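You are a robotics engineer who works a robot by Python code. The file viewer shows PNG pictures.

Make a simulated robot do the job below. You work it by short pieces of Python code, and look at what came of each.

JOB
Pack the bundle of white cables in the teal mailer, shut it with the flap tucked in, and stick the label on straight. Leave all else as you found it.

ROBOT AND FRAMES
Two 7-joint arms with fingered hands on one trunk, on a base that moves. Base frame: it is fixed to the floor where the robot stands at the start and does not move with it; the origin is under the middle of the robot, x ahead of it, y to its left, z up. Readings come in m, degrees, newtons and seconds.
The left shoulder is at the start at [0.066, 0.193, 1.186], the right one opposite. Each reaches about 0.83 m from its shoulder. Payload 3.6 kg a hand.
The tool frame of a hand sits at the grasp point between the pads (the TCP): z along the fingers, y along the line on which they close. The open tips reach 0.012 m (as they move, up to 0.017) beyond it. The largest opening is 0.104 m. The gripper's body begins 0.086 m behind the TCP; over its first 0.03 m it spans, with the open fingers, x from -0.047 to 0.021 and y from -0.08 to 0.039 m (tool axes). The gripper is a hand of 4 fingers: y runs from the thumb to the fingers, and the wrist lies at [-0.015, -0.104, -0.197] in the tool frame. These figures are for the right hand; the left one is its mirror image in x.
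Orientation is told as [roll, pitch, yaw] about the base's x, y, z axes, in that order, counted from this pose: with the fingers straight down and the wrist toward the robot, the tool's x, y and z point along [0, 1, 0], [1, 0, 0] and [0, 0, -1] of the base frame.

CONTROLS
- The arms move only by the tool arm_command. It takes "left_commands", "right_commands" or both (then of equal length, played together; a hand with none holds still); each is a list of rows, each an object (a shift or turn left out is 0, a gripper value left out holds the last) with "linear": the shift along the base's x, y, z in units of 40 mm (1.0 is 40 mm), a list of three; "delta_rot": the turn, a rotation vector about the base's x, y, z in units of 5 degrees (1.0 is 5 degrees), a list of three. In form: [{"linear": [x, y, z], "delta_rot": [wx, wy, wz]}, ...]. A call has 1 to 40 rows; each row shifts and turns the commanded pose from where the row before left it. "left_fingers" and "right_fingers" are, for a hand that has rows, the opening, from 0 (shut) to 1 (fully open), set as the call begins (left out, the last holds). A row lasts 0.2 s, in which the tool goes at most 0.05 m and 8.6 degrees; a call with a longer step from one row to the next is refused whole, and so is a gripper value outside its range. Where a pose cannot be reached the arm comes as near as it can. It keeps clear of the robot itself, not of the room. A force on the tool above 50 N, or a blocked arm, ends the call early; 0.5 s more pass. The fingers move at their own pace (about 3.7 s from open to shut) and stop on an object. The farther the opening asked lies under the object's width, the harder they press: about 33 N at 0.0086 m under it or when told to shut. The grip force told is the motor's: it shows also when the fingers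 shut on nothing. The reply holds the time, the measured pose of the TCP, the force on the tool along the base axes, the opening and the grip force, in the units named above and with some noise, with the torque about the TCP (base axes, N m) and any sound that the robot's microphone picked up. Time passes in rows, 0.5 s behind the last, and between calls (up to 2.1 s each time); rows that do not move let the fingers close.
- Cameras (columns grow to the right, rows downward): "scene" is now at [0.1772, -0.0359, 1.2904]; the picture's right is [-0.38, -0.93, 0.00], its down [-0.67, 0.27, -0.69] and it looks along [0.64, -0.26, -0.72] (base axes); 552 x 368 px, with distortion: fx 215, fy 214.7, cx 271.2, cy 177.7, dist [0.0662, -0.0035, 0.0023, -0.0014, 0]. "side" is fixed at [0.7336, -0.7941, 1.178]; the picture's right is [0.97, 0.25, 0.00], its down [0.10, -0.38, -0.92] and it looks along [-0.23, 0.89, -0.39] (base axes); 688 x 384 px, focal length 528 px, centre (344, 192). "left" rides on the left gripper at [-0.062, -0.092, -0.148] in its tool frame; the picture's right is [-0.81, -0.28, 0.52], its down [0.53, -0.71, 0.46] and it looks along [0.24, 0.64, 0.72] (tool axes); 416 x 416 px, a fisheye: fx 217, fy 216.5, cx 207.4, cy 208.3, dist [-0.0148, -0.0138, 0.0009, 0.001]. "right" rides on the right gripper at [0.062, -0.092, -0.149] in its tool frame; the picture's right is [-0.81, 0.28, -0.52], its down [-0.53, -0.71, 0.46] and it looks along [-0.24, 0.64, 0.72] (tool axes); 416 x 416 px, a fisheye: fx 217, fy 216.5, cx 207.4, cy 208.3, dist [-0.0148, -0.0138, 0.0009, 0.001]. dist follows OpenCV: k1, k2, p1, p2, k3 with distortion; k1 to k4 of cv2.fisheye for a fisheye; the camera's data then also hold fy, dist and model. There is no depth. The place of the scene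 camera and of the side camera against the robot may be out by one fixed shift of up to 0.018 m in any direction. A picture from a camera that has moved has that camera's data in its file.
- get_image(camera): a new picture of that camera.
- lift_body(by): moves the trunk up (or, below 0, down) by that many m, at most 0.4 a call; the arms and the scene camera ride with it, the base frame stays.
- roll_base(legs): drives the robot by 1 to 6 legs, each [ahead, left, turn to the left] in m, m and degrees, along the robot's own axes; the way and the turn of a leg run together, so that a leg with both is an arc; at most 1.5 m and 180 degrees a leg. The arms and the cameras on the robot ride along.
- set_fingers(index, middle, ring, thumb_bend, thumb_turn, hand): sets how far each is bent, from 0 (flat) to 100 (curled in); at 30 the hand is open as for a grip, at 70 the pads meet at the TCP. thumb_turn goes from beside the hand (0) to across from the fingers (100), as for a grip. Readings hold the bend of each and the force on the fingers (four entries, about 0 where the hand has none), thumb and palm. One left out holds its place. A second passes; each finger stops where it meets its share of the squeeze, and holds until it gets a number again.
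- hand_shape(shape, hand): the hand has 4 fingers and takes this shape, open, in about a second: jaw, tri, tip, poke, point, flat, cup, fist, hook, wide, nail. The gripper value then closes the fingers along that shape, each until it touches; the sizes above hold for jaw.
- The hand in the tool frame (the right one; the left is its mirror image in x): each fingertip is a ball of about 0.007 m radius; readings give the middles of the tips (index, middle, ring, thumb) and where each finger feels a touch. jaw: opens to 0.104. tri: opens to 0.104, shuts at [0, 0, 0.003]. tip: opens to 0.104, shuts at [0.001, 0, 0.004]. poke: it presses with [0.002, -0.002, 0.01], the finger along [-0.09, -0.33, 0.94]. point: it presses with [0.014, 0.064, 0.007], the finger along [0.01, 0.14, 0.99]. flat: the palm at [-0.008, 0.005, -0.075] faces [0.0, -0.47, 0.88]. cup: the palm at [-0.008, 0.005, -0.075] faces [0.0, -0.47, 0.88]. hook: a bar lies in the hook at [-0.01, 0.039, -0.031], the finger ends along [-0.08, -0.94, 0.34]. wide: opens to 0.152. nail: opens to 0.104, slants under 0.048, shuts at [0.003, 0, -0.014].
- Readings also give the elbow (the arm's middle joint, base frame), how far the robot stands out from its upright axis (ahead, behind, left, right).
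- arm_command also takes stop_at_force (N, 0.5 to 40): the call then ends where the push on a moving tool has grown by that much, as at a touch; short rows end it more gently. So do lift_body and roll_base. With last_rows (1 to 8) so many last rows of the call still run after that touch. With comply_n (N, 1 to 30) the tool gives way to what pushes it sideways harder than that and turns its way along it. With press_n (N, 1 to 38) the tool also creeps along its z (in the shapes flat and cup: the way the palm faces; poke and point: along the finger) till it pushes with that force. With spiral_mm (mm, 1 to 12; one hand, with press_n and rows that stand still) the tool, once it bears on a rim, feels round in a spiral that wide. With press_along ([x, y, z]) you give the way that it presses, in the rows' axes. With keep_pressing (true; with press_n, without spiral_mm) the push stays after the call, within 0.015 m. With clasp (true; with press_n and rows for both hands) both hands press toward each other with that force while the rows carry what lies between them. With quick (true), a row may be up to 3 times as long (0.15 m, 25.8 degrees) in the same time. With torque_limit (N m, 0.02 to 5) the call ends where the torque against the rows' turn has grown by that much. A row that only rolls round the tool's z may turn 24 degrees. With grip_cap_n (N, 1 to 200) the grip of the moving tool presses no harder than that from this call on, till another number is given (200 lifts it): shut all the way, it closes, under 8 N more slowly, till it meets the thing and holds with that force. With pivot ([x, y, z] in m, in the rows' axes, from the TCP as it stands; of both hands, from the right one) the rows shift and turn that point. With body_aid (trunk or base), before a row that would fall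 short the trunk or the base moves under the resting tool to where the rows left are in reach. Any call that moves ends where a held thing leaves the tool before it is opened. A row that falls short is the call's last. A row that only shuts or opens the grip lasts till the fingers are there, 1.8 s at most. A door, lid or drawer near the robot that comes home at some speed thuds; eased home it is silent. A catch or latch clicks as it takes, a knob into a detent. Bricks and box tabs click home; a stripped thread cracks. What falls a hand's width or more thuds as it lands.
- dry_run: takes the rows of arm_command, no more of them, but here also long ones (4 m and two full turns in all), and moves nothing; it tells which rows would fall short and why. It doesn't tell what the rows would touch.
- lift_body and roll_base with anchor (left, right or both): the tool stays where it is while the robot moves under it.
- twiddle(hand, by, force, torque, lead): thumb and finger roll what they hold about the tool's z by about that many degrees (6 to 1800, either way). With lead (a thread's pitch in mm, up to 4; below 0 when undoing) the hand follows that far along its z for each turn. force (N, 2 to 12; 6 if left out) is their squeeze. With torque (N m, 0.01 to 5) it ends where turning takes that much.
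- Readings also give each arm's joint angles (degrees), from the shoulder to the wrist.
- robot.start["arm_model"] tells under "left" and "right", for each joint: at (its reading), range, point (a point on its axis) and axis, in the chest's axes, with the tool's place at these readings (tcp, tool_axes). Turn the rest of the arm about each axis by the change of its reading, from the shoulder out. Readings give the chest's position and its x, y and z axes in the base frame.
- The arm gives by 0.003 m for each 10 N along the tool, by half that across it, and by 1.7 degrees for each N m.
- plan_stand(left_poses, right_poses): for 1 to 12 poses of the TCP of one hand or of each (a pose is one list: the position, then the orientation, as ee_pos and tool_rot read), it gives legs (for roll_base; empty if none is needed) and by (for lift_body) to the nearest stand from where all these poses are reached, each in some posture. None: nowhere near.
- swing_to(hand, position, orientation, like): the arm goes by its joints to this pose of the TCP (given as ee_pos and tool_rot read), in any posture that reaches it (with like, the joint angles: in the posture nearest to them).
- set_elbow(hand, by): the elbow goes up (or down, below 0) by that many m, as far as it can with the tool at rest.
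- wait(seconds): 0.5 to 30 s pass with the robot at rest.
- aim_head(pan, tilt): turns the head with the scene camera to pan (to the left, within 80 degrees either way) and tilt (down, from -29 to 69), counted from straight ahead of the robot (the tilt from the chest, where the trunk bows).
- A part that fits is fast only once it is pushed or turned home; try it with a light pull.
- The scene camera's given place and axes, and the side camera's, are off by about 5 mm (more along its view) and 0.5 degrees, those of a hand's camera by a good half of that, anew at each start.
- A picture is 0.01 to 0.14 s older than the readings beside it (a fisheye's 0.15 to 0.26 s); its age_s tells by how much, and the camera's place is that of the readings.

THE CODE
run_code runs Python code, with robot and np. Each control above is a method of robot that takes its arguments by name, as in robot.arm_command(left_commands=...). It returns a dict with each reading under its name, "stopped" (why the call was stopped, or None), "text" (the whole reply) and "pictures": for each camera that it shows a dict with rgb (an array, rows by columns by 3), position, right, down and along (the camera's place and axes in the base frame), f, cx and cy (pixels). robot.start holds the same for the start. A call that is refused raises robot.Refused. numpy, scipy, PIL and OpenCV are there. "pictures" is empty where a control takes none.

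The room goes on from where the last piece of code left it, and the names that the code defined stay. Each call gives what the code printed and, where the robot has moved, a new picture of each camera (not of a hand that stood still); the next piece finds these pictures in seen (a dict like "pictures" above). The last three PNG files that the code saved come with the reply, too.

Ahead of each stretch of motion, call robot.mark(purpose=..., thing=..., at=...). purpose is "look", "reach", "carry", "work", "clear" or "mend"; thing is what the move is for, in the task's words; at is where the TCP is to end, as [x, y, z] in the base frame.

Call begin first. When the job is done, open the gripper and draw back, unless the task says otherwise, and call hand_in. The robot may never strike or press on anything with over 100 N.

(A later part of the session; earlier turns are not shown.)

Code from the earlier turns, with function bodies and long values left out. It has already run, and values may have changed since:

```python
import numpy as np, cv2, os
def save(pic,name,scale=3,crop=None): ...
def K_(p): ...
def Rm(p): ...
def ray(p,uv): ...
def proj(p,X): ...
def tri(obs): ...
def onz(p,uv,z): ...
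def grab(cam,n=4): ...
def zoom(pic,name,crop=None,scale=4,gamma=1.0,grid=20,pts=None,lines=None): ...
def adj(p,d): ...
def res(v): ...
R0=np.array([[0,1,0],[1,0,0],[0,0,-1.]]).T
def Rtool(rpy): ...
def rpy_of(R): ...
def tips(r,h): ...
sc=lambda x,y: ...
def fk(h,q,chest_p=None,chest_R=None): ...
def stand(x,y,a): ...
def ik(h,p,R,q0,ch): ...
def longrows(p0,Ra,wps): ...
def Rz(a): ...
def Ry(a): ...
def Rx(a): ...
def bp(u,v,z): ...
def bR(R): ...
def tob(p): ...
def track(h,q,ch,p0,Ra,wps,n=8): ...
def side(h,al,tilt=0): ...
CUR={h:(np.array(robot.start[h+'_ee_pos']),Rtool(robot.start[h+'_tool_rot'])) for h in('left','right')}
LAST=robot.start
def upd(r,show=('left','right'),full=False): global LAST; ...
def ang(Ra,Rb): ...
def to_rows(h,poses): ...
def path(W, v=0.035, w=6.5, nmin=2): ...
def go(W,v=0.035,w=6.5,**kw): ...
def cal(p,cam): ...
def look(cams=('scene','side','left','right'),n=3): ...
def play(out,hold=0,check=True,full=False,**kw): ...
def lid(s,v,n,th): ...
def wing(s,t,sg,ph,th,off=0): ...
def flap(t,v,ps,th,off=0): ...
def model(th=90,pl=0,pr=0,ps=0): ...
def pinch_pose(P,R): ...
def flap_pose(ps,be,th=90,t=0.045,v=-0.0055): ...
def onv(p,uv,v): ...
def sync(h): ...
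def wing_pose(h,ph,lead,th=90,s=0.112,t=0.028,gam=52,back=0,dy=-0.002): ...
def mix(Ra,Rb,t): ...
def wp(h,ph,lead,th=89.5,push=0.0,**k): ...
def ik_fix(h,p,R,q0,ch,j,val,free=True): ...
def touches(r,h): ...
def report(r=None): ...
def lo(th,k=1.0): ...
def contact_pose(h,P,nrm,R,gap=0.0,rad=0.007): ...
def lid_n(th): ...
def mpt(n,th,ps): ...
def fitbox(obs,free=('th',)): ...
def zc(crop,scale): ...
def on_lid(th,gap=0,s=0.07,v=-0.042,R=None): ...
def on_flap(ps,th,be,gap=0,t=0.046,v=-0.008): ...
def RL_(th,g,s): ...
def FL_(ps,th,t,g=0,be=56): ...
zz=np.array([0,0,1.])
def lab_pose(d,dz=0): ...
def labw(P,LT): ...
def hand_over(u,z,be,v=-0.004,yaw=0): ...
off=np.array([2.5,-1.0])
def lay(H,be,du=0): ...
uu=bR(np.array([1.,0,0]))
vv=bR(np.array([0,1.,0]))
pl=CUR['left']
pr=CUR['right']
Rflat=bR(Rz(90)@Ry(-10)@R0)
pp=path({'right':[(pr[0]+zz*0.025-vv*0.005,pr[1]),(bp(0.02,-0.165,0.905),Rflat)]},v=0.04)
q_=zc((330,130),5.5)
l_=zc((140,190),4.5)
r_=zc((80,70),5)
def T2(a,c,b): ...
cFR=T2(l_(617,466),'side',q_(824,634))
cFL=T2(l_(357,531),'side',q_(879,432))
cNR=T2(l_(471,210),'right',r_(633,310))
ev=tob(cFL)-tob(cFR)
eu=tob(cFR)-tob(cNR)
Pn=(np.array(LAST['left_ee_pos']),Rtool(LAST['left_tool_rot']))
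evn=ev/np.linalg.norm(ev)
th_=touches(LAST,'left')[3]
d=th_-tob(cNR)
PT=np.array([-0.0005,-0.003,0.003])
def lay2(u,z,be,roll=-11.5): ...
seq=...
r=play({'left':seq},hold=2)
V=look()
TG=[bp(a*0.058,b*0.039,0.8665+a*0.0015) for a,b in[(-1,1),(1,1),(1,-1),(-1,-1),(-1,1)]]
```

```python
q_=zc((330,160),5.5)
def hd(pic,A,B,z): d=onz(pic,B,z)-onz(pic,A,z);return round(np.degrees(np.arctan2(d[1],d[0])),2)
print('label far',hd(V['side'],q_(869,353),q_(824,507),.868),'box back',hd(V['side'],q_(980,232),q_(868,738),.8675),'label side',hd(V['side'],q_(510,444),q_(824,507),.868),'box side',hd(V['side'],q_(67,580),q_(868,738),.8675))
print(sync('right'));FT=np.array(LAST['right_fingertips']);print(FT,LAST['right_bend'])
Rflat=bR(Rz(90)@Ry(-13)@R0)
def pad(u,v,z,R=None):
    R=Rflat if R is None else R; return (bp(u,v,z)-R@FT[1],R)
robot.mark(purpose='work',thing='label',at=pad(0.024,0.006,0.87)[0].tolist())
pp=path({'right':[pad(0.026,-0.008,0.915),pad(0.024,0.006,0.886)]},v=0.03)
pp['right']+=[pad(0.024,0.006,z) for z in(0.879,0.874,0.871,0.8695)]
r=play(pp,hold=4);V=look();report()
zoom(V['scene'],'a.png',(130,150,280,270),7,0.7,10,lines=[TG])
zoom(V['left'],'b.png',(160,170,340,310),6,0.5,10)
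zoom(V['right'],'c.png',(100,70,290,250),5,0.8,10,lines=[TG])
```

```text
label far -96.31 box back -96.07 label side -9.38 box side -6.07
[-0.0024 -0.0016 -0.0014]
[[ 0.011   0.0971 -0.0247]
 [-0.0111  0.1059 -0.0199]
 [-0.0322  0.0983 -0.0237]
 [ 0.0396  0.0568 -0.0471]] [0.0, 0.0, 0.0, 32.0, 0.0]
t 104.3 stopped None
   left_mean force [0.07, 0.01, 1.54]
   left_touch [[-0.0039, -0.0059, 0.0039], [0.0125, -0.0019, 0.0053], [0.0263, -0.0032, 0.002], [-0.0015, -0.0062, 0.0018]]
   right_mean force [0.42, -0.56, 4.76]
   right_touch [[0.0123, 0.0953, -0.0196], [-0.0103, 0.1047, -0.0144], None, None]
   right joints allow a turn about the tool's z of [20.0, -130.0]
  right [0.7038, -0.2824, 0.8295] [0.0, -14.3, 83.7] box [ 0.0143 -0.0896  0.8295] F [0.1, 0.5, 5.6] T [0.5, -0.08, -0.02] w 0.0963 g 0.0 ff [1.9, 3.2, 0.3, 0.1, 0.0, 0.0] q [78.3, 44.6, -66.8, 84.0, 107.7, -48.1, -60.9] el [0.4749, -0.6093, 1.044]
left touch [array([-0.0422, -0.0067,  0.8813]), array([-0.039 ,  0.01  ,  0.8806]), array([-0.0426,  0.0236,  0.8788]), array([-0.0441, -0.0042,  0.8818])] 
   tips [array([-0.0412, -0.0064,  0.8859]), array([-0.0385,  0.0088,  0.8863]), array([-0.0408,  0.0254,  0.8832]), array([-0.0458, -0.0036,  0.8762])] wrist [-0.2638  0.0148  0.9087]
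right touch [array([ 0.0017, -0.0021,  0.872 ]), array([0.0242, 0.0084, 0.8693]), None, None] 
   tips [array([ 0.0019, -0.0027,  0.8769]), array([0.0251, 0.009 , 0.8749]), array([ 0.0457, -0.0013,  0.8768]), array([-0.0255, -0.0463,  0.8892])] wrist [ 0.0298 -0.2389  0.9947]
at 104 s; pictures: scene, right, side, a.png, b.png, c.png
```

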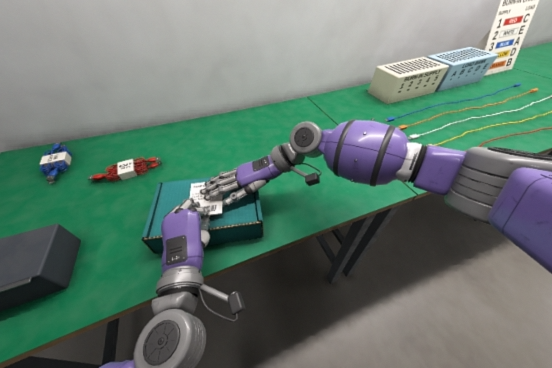

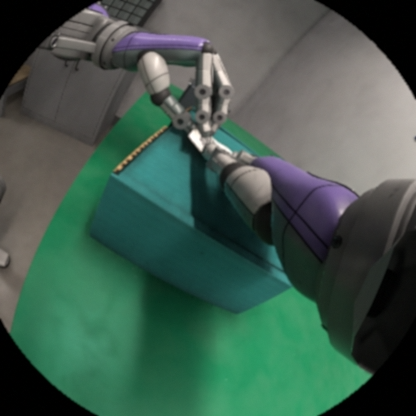

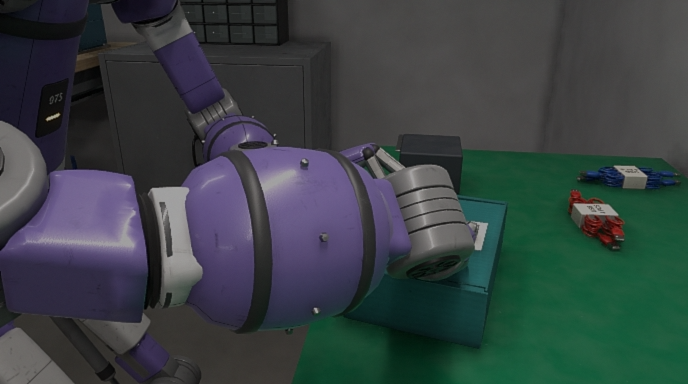

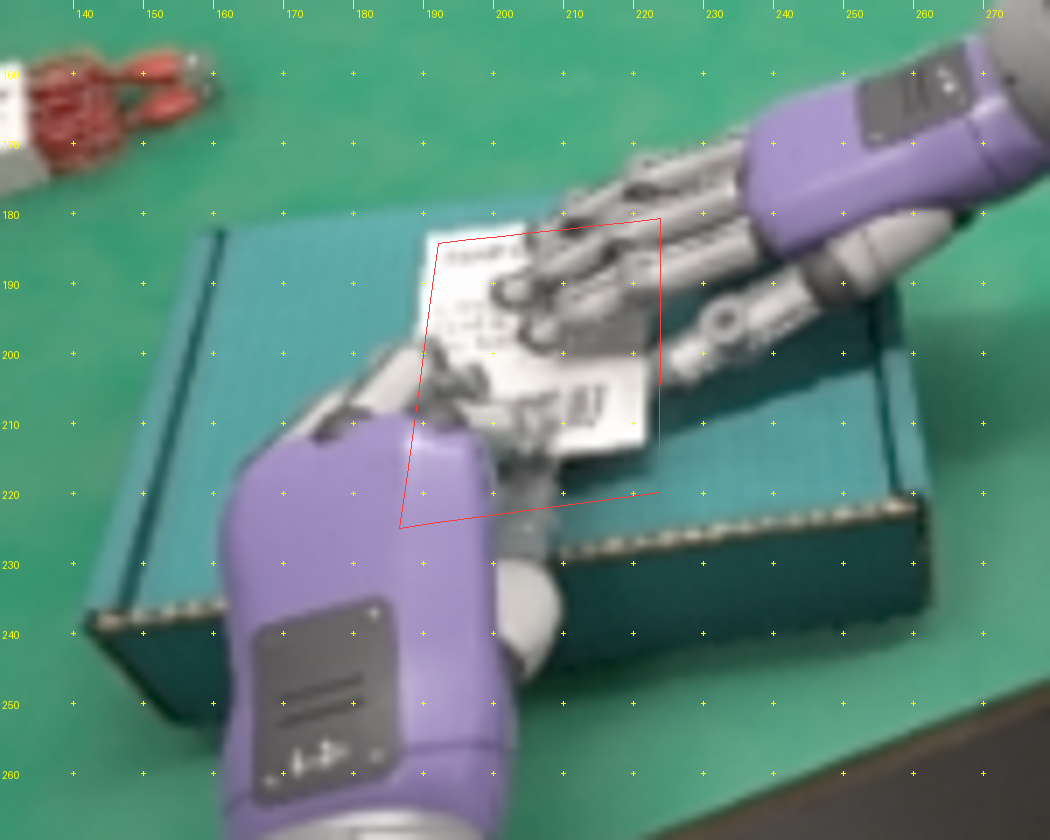

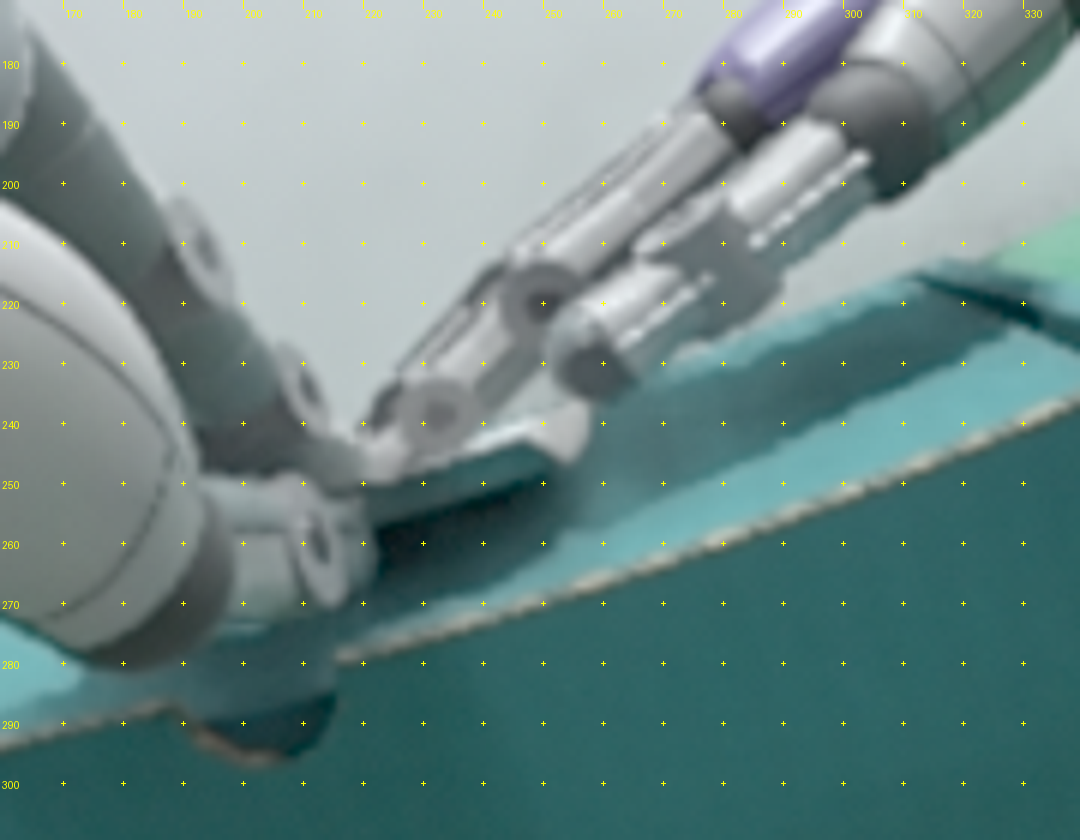

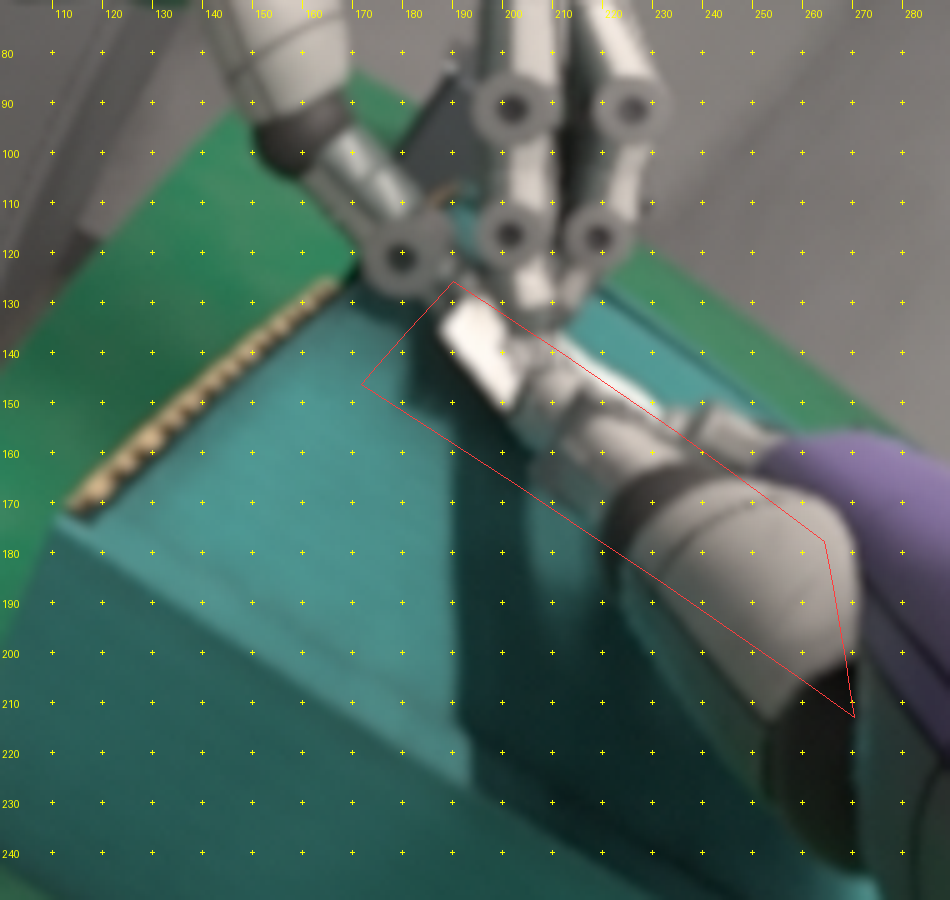

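```python
print(sync('right'));p,R=CUR['right']
r=play({'right':[(p-zz*a-vv*a*0.35,R) for a in(.003,.006,.008)]},hold=3);V=look();report()
zoom(V['scene'],'a.png',(160,160,250,240),11,0.9,10,lines=[TG])
zoom(V['left'],'b.png',(170,200,290,290),9,0.5,10)
```

```text
[-0.0008 -0.0016 -0.005 ]
t 106.0 stopped None
   left_mean force [0.79, -0.39, 0.48]
   left_touch [[-0.0052, -0.0048, 0.0034], [0.0118, -0.0025, 0.0049], [0.0268, -0.0013, 0.0026], [-0.0014, -0.0046, 0.0025]]
   right_mean force [0.13, 1.85, 10.89]
   right_touch [[0.0121, 0.0961, -0.0215], [-0.0096, 0.1065, -0.0158], [-0.0333, 0.0972, -0.0188], None]
   right joints allow a turn about the tool's z of [20.0, -130.0]
  right [0.7028, -0.2842, 0.826] [-0.2, -15.5, 83.7] box [ 0.0135 -0.0915  0.826 ] F [-0.7, 2.4, 12.0] T [1.0, -0.23, 0.05] w 0.0 g 0.0 ff [5.0, 5.1, 2.1, 0.1, 0.0, 0.1] q [77.0, 44.5, -65.8, 83.2, 109.1, -47.8, -63.3] el [0.473, -0.6053, 1.0395]
left touch [array([-0.0419, -0.0076,  0.8827]), array([-0.0396,  0.0093,  0.8805]), array([-0.041 ,  0.0245,  0.8799]), array([-0.0425, -0.0038,  0.8827])] 
   tips [array([-0.0393, -0.0079,  0.887 ]), array([-0.0384,  0.0089,  0.8863]), array([-0.0402,  0.026 ,  0.8843]), array([-0.0456, -0.0036,  0.8781])] wrist [-0.2637  0.015   0.9088]
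right touch [array([ 0.001 , -0.0046,  0.8724]), array([0.0227, 0.007 , 0.8697]), array([ 0.0464, -0.0027,  0.8702]), None] 
   tips [array([ 0.0004, -0.0051,  0.8758]), array([0.0226, 0.0061, 0.8749]), array([ 0.046 , -0.0038,  0.8763]), array([-0.0264, -0.0494,  0.8864])] wrist [ 0.0283 -0.2443  0.9881]
at 106 s; pictures: scene, right, side, a.png, b.png
```

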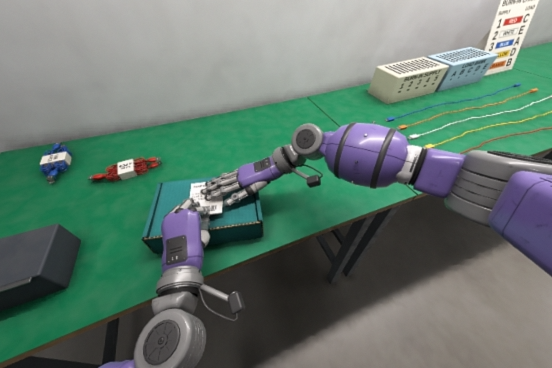

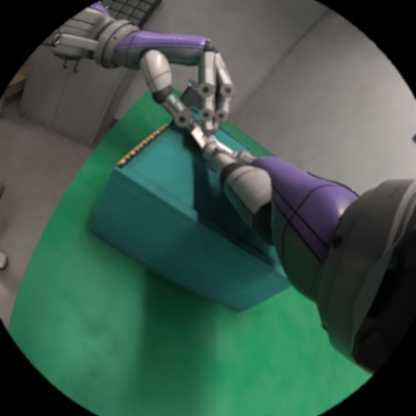

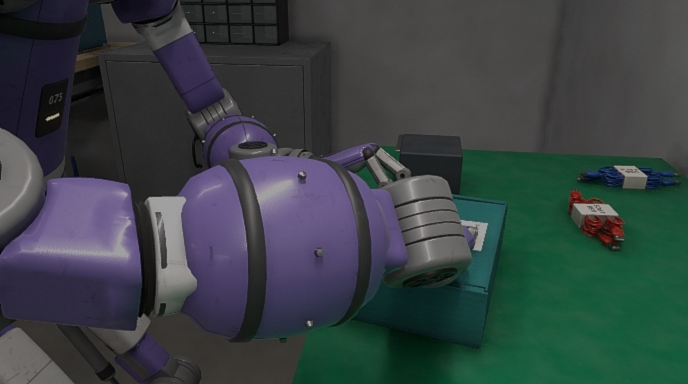

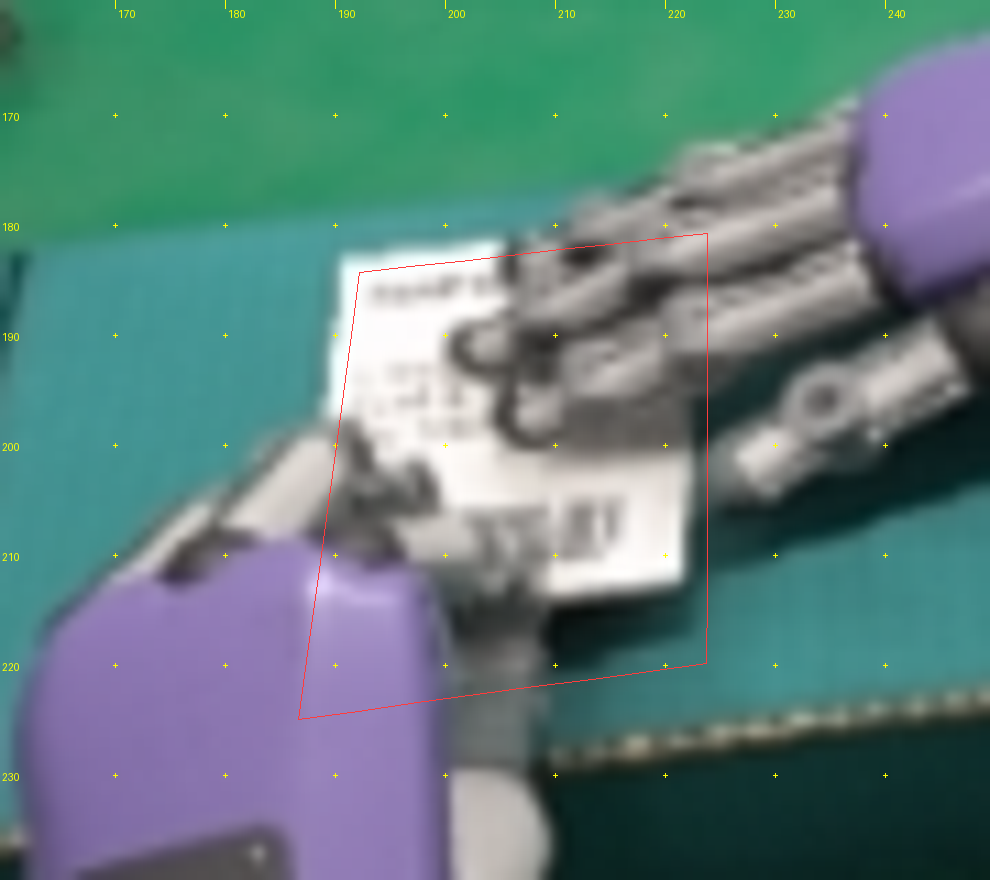

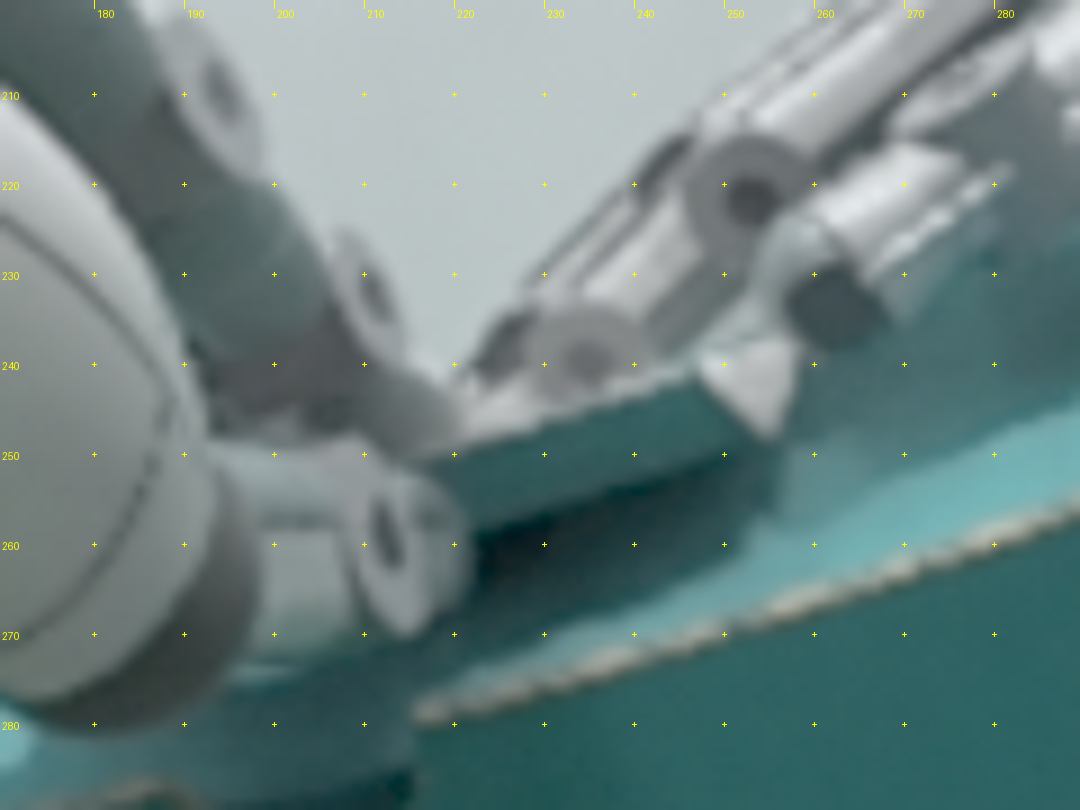

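```python
Vp=V
print(sync('left'));p,R=CUR['left']
robot.mark(purpose='clear',thing='label',at=(p-uu*0.075+zz*0.02).tolist())
r=upd(robot.set_fingers(index=50,middle=50,ring=50,hand='left'));report()
CUR['left']=(p,R)
r=play({'left':[(p-uu*a+zz*0.0015,R) for a in(.002,.005,.008,.01)]},hold=2,stop_at_force=6);V=look();report()
zoom(V['scene'],'a.png',(160,160,250,240),11,0.9,10,lines=[TG])
zoom(V['left'],'b.png',(170,200,290,290),9,0.5,10)
zoom(V['right'],'c.png',(130,80,240,170),9,0.8,10,lines=[TG])
```

```text
[-0.0001  0.0003 -0.0002]
t 107.3 stopped None
   left_mean force [0.96, -0.19, -0.41]
   left_touch [None, None, None, [-0.0018, -0.0035, 0.0033]]
   right_mean force [0.3, 3.46, 12.2]
   right_touch [[0.0114, 0.0948, -0.0197], [-0.0099, 0.106, -0.0157], [-0.0329, 0.0957, -0.0195], None]
  left [0.6577, -0.1883, 0.8874] [-19.6, -54.4, 10.4] box [-0.0422 -0.0013  0.8874] F [0.7, 0.8, -1.0] T [-0.02, 0.02, 0.03] w 0.006 g 0.3 ff [0.1, 0.0, 0.0, 0.0, 0.8, 0.0] q [37.4, 28.3, -58.1, 114.8, -65.0, -49.5, 96.5] el [0.2627, 0.0812, 0.9077]
  right [0.7028, -0.2838, 0.8265] [-0.3, -15.6, 83.7] box [ 0.0134 -0.0911  0.8265] F [0.4, 3.6, 13.1] T [1.02, -0.18, 0.01] w 0.096 g 0.0 ff [3.9, 7.6, 1.0, 0.0, 0.0, 0.1] q [77.0, 44.5, -65.7, 83.3, 109.2, -47.8, -63.3] el [0.4757, -0.6079, 1.0403]
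left touch [None, None, None, array([-0.0414, -0.004 ,  0.8831])] 
   tips [array([-0.0312, -0.0053,  0.8939]), array([-0.0323,  0.0107,  0.896 ]), array([-0.0336,  0.0267,  0.8934]), array([-0.0457, -0.0035,  0.878 ])] wrist [-0.2639  0.0152  0.9079]
right touch [array([ 0.0016, -0.0051,  0.8709]), array([0.0229, 0.0068, 0.8702]), array([ 0.0459, -0.0041,  0.8712]), None] 
   tips [array([ 0.0009, -0.0052,  0.8749]), array([0.024 , 0.0063, 0.8742]), array([ 0.0459, -0.0035,  0.877 ]), array([-0.0265, -0.0491,  0.8869])] wrist [ 0.0279 -0.2442  0.9883]
t 108.6 stopped stopped in row 4 (left hand): the force on the tool changed by as much as was asked; the commanded pose now lies on the row's line, as far along as the tool got
   left_touch [None, None, None, [-0.001, -0.0044, 0.002]]
   right_touch [None, [-0.0105, 0.1012, -0.0114], None, None]
   left joints allow a turn about the tool's z of [140.0, -90.0]
   stopped in row 4 (left hand) the force on the tool changed by as much as was asked; the commanded pose now lies on the row's line, as far along as the tool got
  left [0.6552, -0.187, 0.8891] [-19.6, -54.4, 10.4] box [-0.0448 -0.0003  0.8891] F [1.2, -0.7, 0.0] T [-0.06, 0.02, 0.0] w 0.0171 g 0.7 ff [0.0, 0.0, 0.1, 0.1, 0.5, 0.0] q [36.9, 28.4, -57.9, 115.5, -65.1, -49.6, 96.1] el [0.2609, 0.0862, 0.9079]
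left touch [None, None, None, array([-0.0456, -0.0022,  0.8846])] 
   tips [array([-0.0273, -0.0035,  0.904 ]), array([-0.0248,  0.0152,  0.909 ]), array([-0.0262,  0.0314,  0.9083]), array([-0.0482, -0.0027,  0.878 ])] wrist [-0.2665  0.0162  0.9096]
right touch [None, array([0.0235, 0.0034, 0.8712]), None, None] 
   tips [array([ 0.0023, -0.0073,  0.8781]), array([0.0247, 0.0033, 0.8756]), array([ 0.0458, -0.0035,  0.8806]), array([-0.0265, -0.0498,  0.892 ])] wrist [ 0.0286 -0.2467  0.9896]
at 109 s; pictures: scene, right, left, side, a.png, b.png, c.png
```

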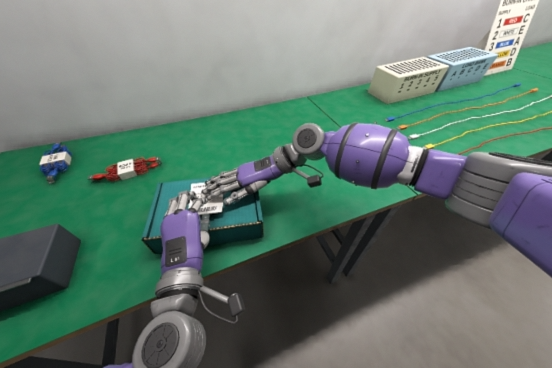

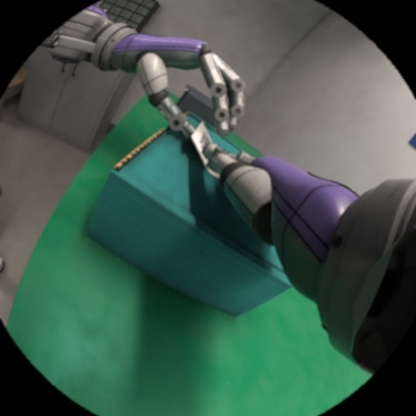

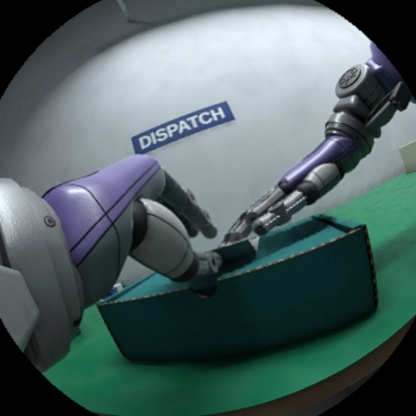

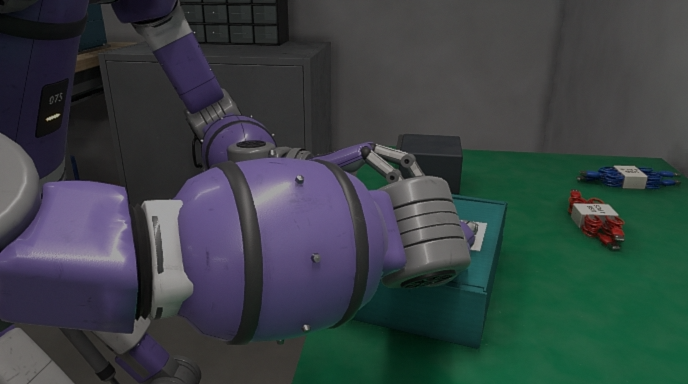

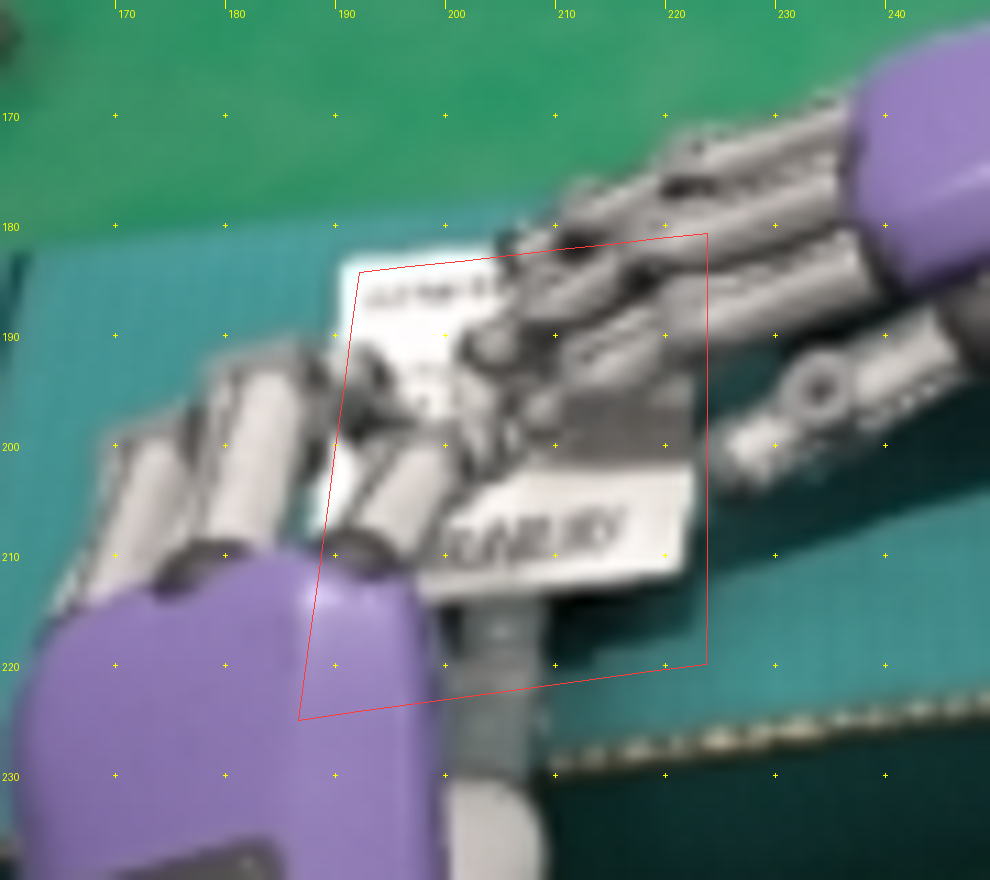

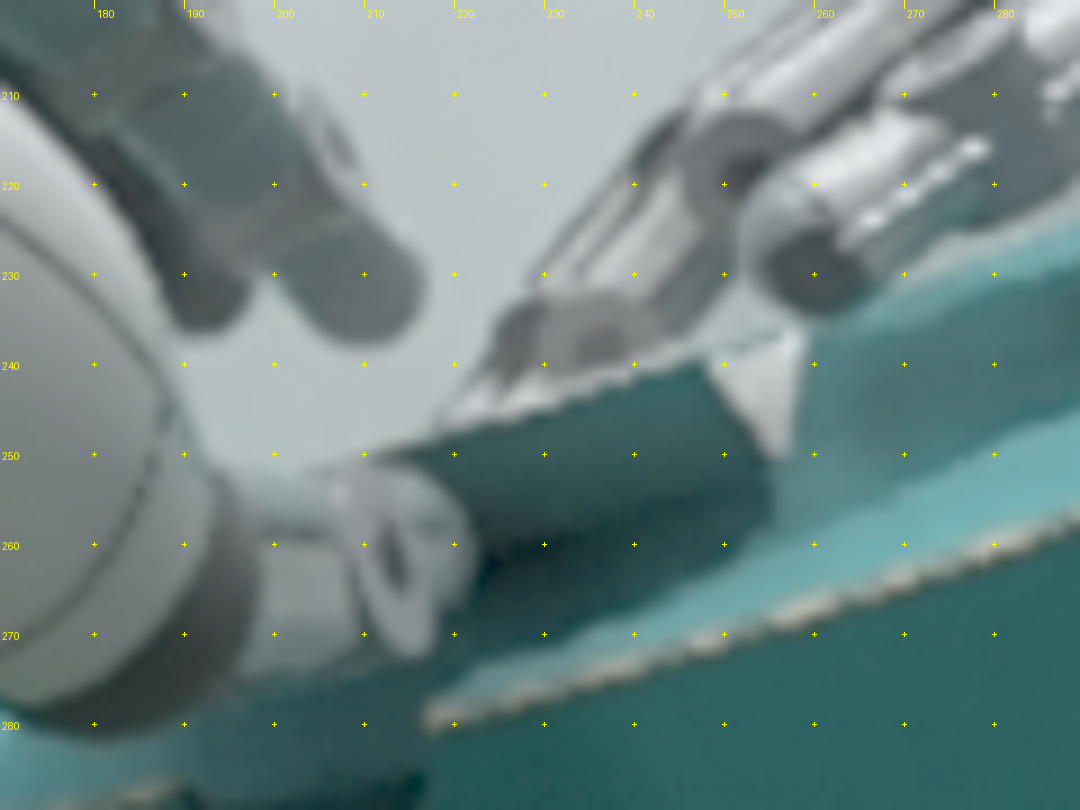

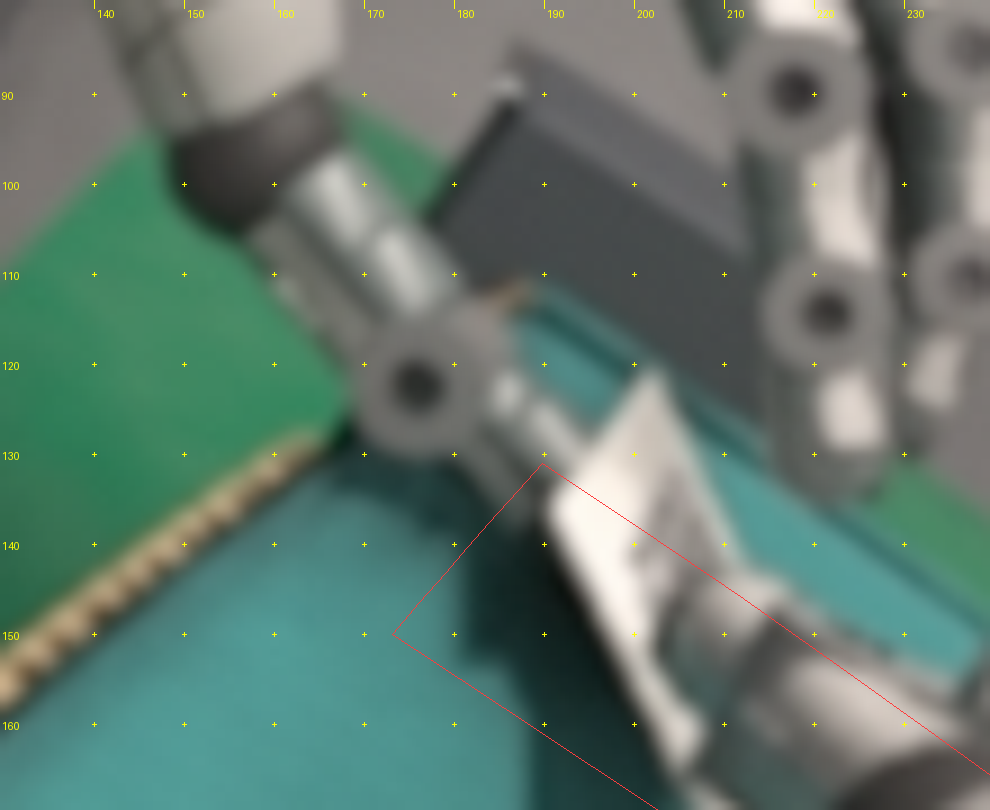

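```python
print(sync('left'),sync('right'),LAST['right_contact_force'],LAST['left_fingertips'])
TH=np.array(LAST['left_fingertips'][3]);t0=tob(tips(LAST,'left')[3]);print(t0)
def thumb_at(du,dz,be,roll):
    Rr=bR(Rx(roll)@Ry(-be)@R0);return (bp(t0[0]-du,t0[1],t0[2]+dz)-Rr@TH,Rr)
p,R=CUR['right'];R=Rflat
pt=pad(0.028,0.003,0.860)[0];print(tob(p),tob(pt))
Rr=[(p+uu*0.003,R),(p+uu*0.004+(pt-p-uu*0.004)*0.4,R),(p+uu*0.004+(pt-p-uu*0.004)*0.8,R),(pt,R)]
Ls=[thumb_at(*a) for a in[(0,0,56,-11.5),(0,0,55,-11),(0,0,51,-10),(.001,0,45,-8.5),(.002,0,38,-7),(.003,.0005,31,-5),(.004,.001,25,-3.5),(.0055,.001,20,-2),(.0075,.001,17,-1),(.01,.001,16,-1)]]
Rr+=[Rr[-1]]*(len(Ls)-len(Rr))
r=play({'left':Ls,'right':Rr},hold=2);V=look();report()
zoom(V['scene'],'a.png',(160,160,250,240),11,0.9,10,lines=[TG])
zoom(V['left'],'b.png',(170,190,310,300),8,0.5,10)
zoom(V['right'],'c.png',(130,70,250,180),8,0.8,10,lines=[TG])
```

```text
[-0.0005 -0.0008 -0.0003] [ 0.0009  0.0001 -0.0061] [-0.3, 1.0, 4.6] [[-0.0063, 0.0213, 0.0067], [0.011, 0.0299, 0.0042], [0.0271, 0.0313, 0.0018], [-0.0002, -0.0113, 0.0035]]
[-0.0482 -0.0027  0.878 ]
[ 0.0149 -0.0901  0.8248] [ 0.0169 -0.0957  0.8168]
t 112.2 stopped None
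   left_mean force [0.06, 0.13, 0.13]
   right_mean force [-2.31, 1.12, 13.84]
   right_touch [[0.012, 0.0945, -0.019], [-0.0107, 0.1051, -0.0167], [-0.0337, 0.0963, -0.019], None]
   left joints allow a turn about the tool's z of [250.0, -80.0]
   right joints allow a turn about the tool's z of [20.0, -130.0]
  left [0.6524, -0.1874, 0.8852] [-1.0, -15.8, -6.1] box [-0.0475 -0.001   0.8852] F [0.0, 0.5, 0.0] T [0.0, 0.0, -0.02] w 0.0294 g 0.1 ff [0.0, 0.0, 0.0, 0.0, 0.0, 0.0] q [60.4, 26.4, -58.1, 122.7, 3.2, -81.2, 53.8] el [0.3689, 0.0878, 0.9529]
  right [0.7046, -0.2842, 0.8286] [-0.4, -14.6, 83.9] box [ 0.0153 -0.0913  0.8286] F [-3.5, 2.9, 13.4] T [1.2, -0.37, 0.27] w 0.096 g 0.1 ff [2.0, 10.3, 1.7, 0.0, 0.1, 0.0] q [77.7, 44.4, -65.9, 83.2, 108.0, -48.5, -62.1] el [0.4763, -0.6081, 1.0458]
left touch [] 
   tips [array([-0.0147, -0.0069,  0.8901]), array([-0.0147,  0.0108,  0.8895]), array([-0.0162,  0.0264,  0.8937]), array([-0.0575, -0.0013,  0.8788])] wrist [-0.2013  0.0164  1.0462]
right touch [array([ 0.0025, -0.0047,  0.8707]), array([0.0252, 0.0063, 0.8713]), array([ 0.0482, -0.0027,  0.8715]), None] 
   tips [array([ 0.0025, -0.0046,  0.876 ]), array([0.0257, 0.0063, 0.8749]), array([ 0.0484, -0.0035,  0.8771]), array([-0.0249, -0.0484,  0.8882])] wrist [ 0.03   -0.2415  0.9931]
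at 112 s; pictures: scene, right, left, side, a.png, b.png, c.png
```

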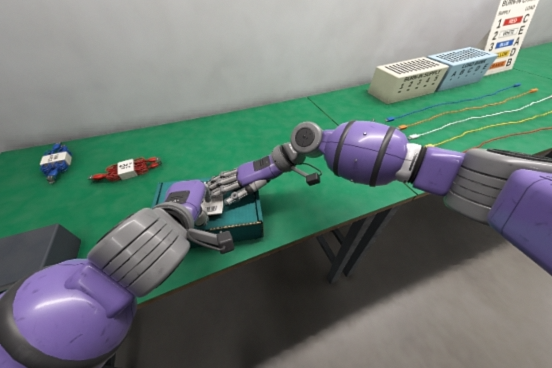

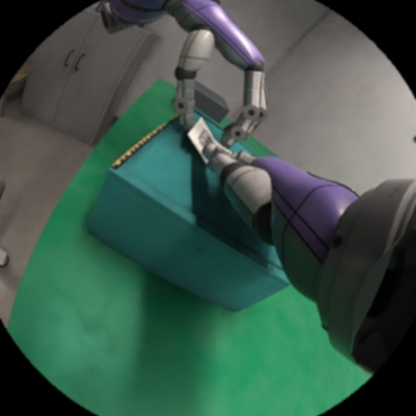

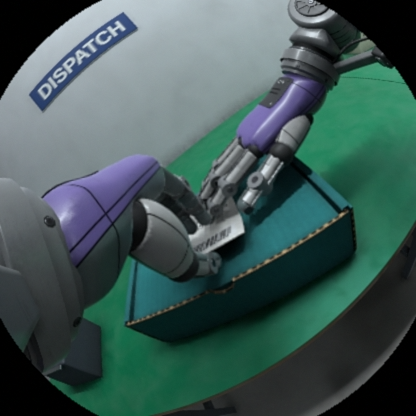

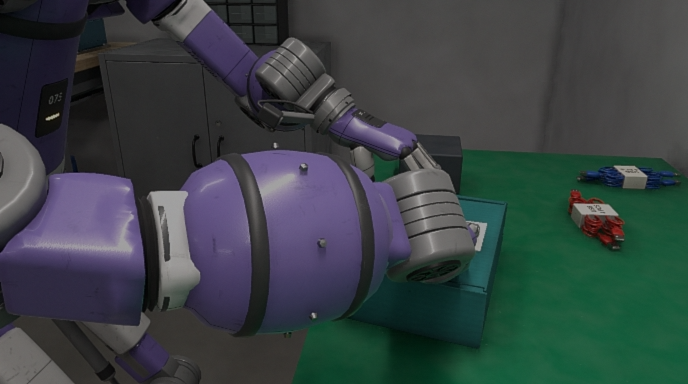

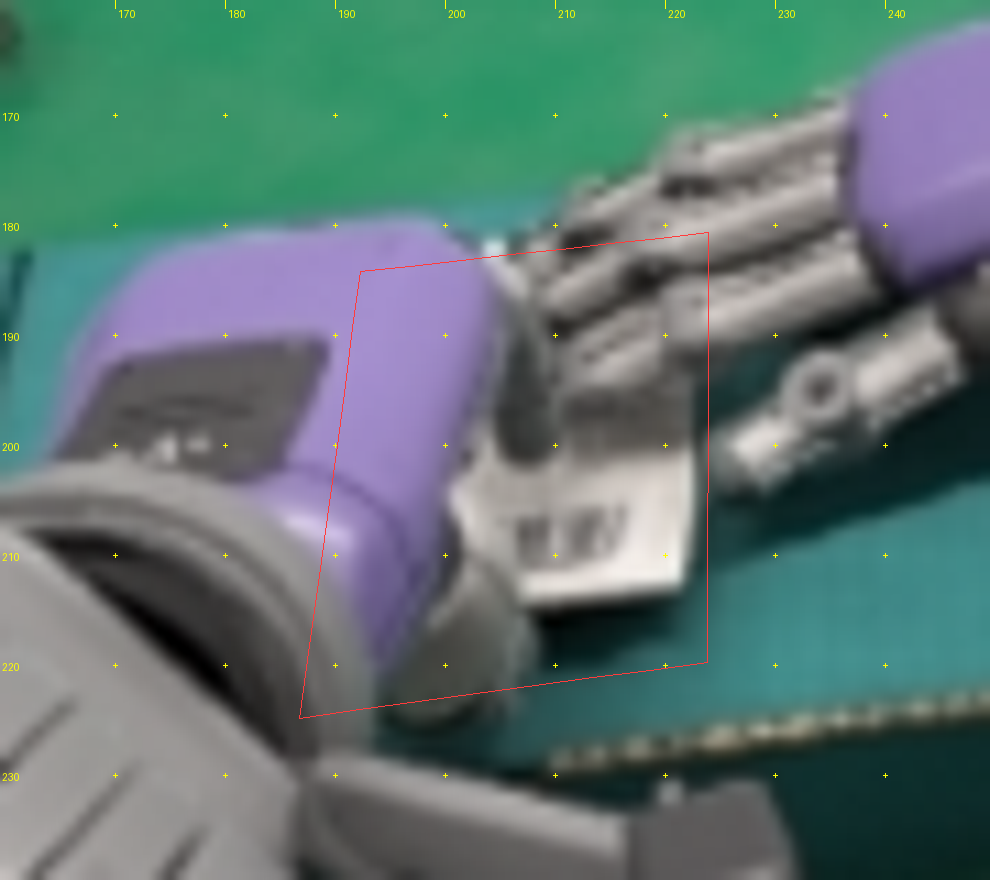

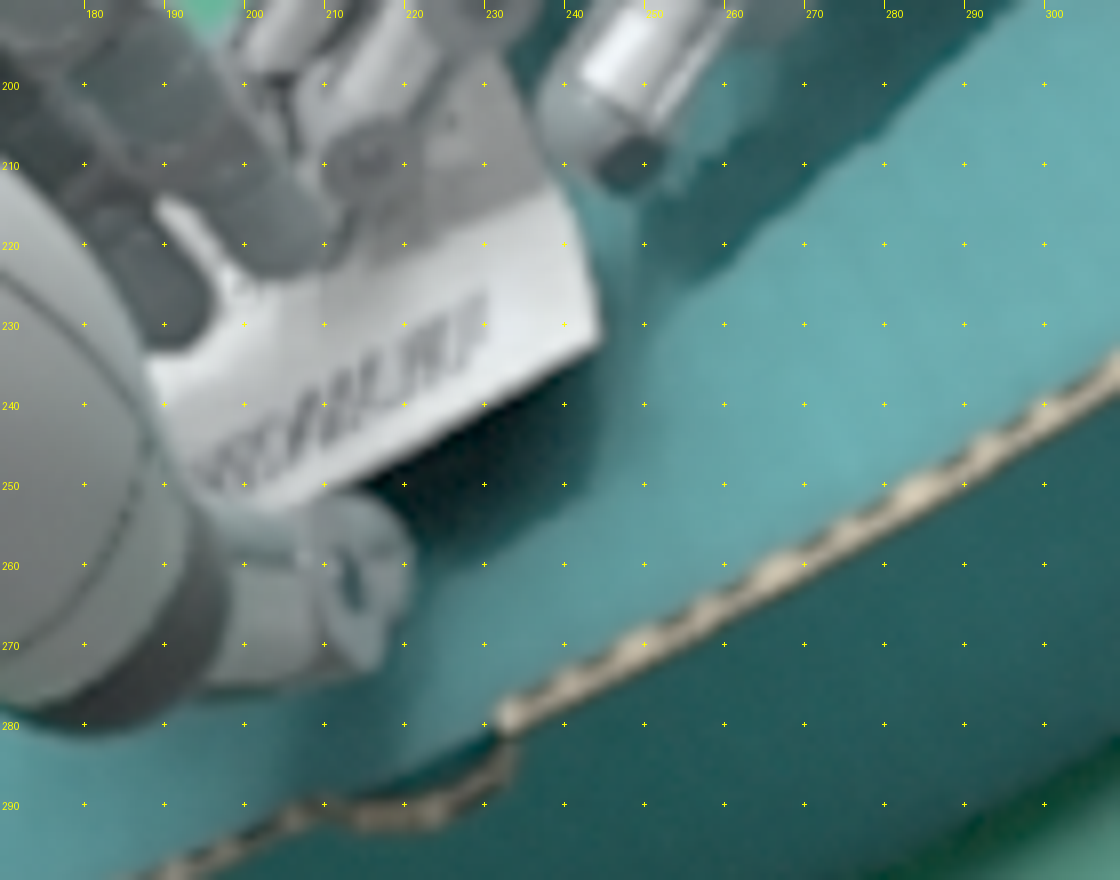

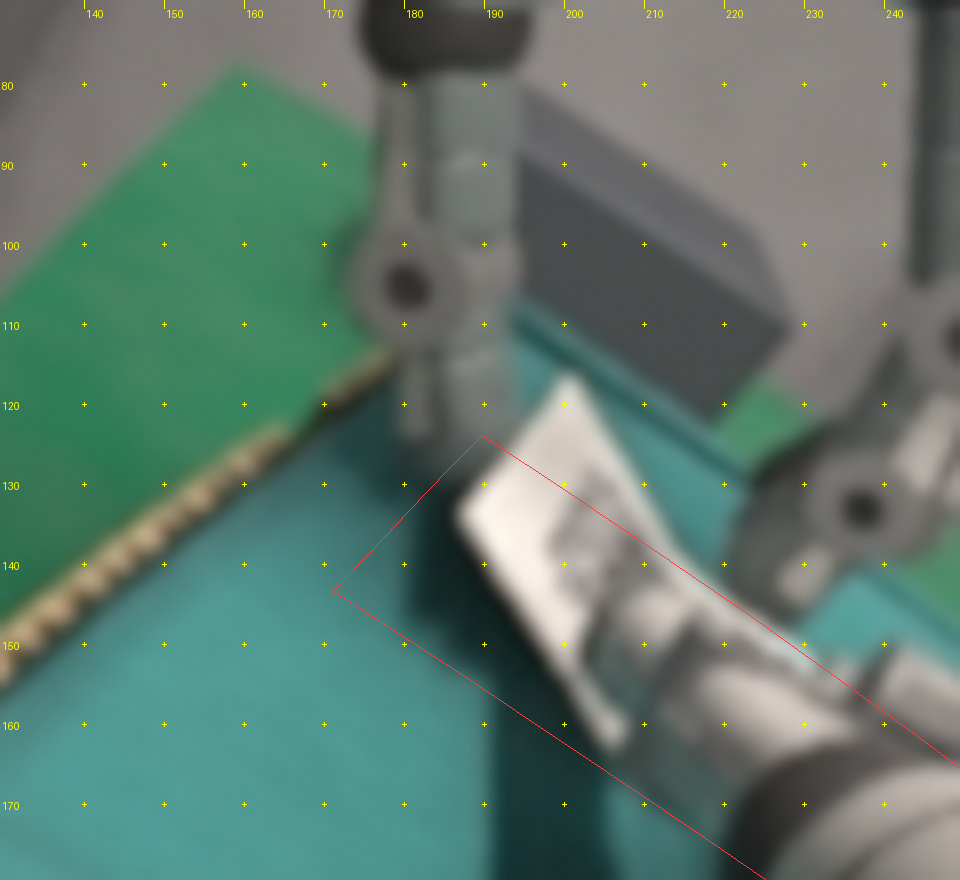

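```python
print(sync('left'),sync('right'));p,R=CUR['left']
robot.mark(purpose='clear',thing='label',at=bp(-0.10,0.17,0.97).tolist())
r=go({'left':[(p-uu*0.008+zz*0.014,R),(p-uu*0.025+zz*0.045+vv*0.03,R),(bp(-0.07,0.19,0.975),bR(Rz(-35)@Ry(-16)@R0))]},v=0.035)
V=look()
zoom(V['scene'],'a.png',(130,150,280,270),7,0.7,10,lines=[TG])
if r:
    Rflat=bR(Ry(-2)@Rz(90)@Ry(-15)@R0)
    def dab(u,v,u0,v0):
        zl=0.8745+(u-0.024)*0.03
        return [pad(u0,v0,0.874),pad(u0,v0,0.888),pad((u+u0)/2,(v+v0)/2,0.896),pad(u,v,0.892),pad(u,v,zl+0.003),pad(u,v-0.001,zl-0.006),pad(u,v-0.002,zl-0.013),pad(u,v-0.002,zl-0.014)]
    robot.mark(purpose='work',thing='label',at=pad(-0.021,-0.012,0.86)[0].tolist())
    r=play({'right':dab(-0.021,-0.012,0.026,0.005)},hold=2);V=look();report()
    zoom(V['scene'],'b.png',(130,150,280,270),7,0.7,10,lines=[TG])
    zoom(V['left'],'c.png',(230,60,416,260),5,0.6,20)
```

```text
[-0.0012 -0.0013  0.001 ] [ 0.0019 -0.003  -0.0148]
t 114.5 stopped None
   right_touch [[0.0119, 0.0947, -0.018], [-0.0114, 0.1058, -0.0164], [-0.0338, 0.0964, -0.0186], None]
   left joints allow a turn about the tool's z of [170.0, -160.0]
  left [0.6525, 0.0051, 0.9757] [-0.2, -16.2, -41.7] box [-0.0692  0.1903  0.9757] F [0.7, -1.0, 0.7] T [-0.03, -0.03, 0.01] w 0.0294 g 0.1 ff [0.1, 0.0, 0.0, 0.0, 0.1, 0.1] q [68.3, 66.1, -41.3, 112.3, 87.6, -47.5, -15.6] el [0.2848, 0.2393, 1.0971]
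t 117.0 stopped None
   left_mean force [0.0, 0.0, 0.05]
   right_mean force [1.81, -5.0, 22.99]
   right_touch [[0.0131, 0.0969, -0.023], [-0.011, 0.1085, -0.0198], [-0.0328, 0.0998, -0.023], None]
   right joints allow a turn about the tool's z of [20.0, -150.0]
  right [0.6613, -0.3022, 0.8168] [-2.3, -17.0, 82.7] box [-0.0257 -0.114   0.8168] F [1.9, -4.2, 24.2] T [2.33, -0.38, -0.26] w 0.0 g 0.1 ff [5.6, 13.2, 4.8, 0.0, 0.1, 0.0] q [70.9, 53.0, -66.2, 95.6, 107.9, -39.2, -62.2] el [0.4406, -0.647, 1.0467]
left touch [] 
   tips [array([-0.046 ,  0.1667,  0.9801]), array([-0.0357,  0.1811,  0.9798]), array([-0.0279,  0.1947,  0.9842]), array([-0.0775,  0.1961,  0.9686])] wrist [-0.1867  0.2922  1.1355]
right touch [array([-0.0385, -0.0278,  0.8666]), array([-0.0141, -0.0164,  0.8679]), array([ 0.0074, -0.0262,  0.8692]), None] 
   tips [array([-0.0394, -0.0273,  0.8715]), array([-0.0128, -0.0156,  0.8715]), array([ 0.0059, -0.0273,  0.8731]), array([-0.0666, -0.0725,  0.8769])] wrist [-0.0208 -0.2713  0.9752]
at 117 s; pictures: scene, right, left, side, a.png, b.png, c.png
```

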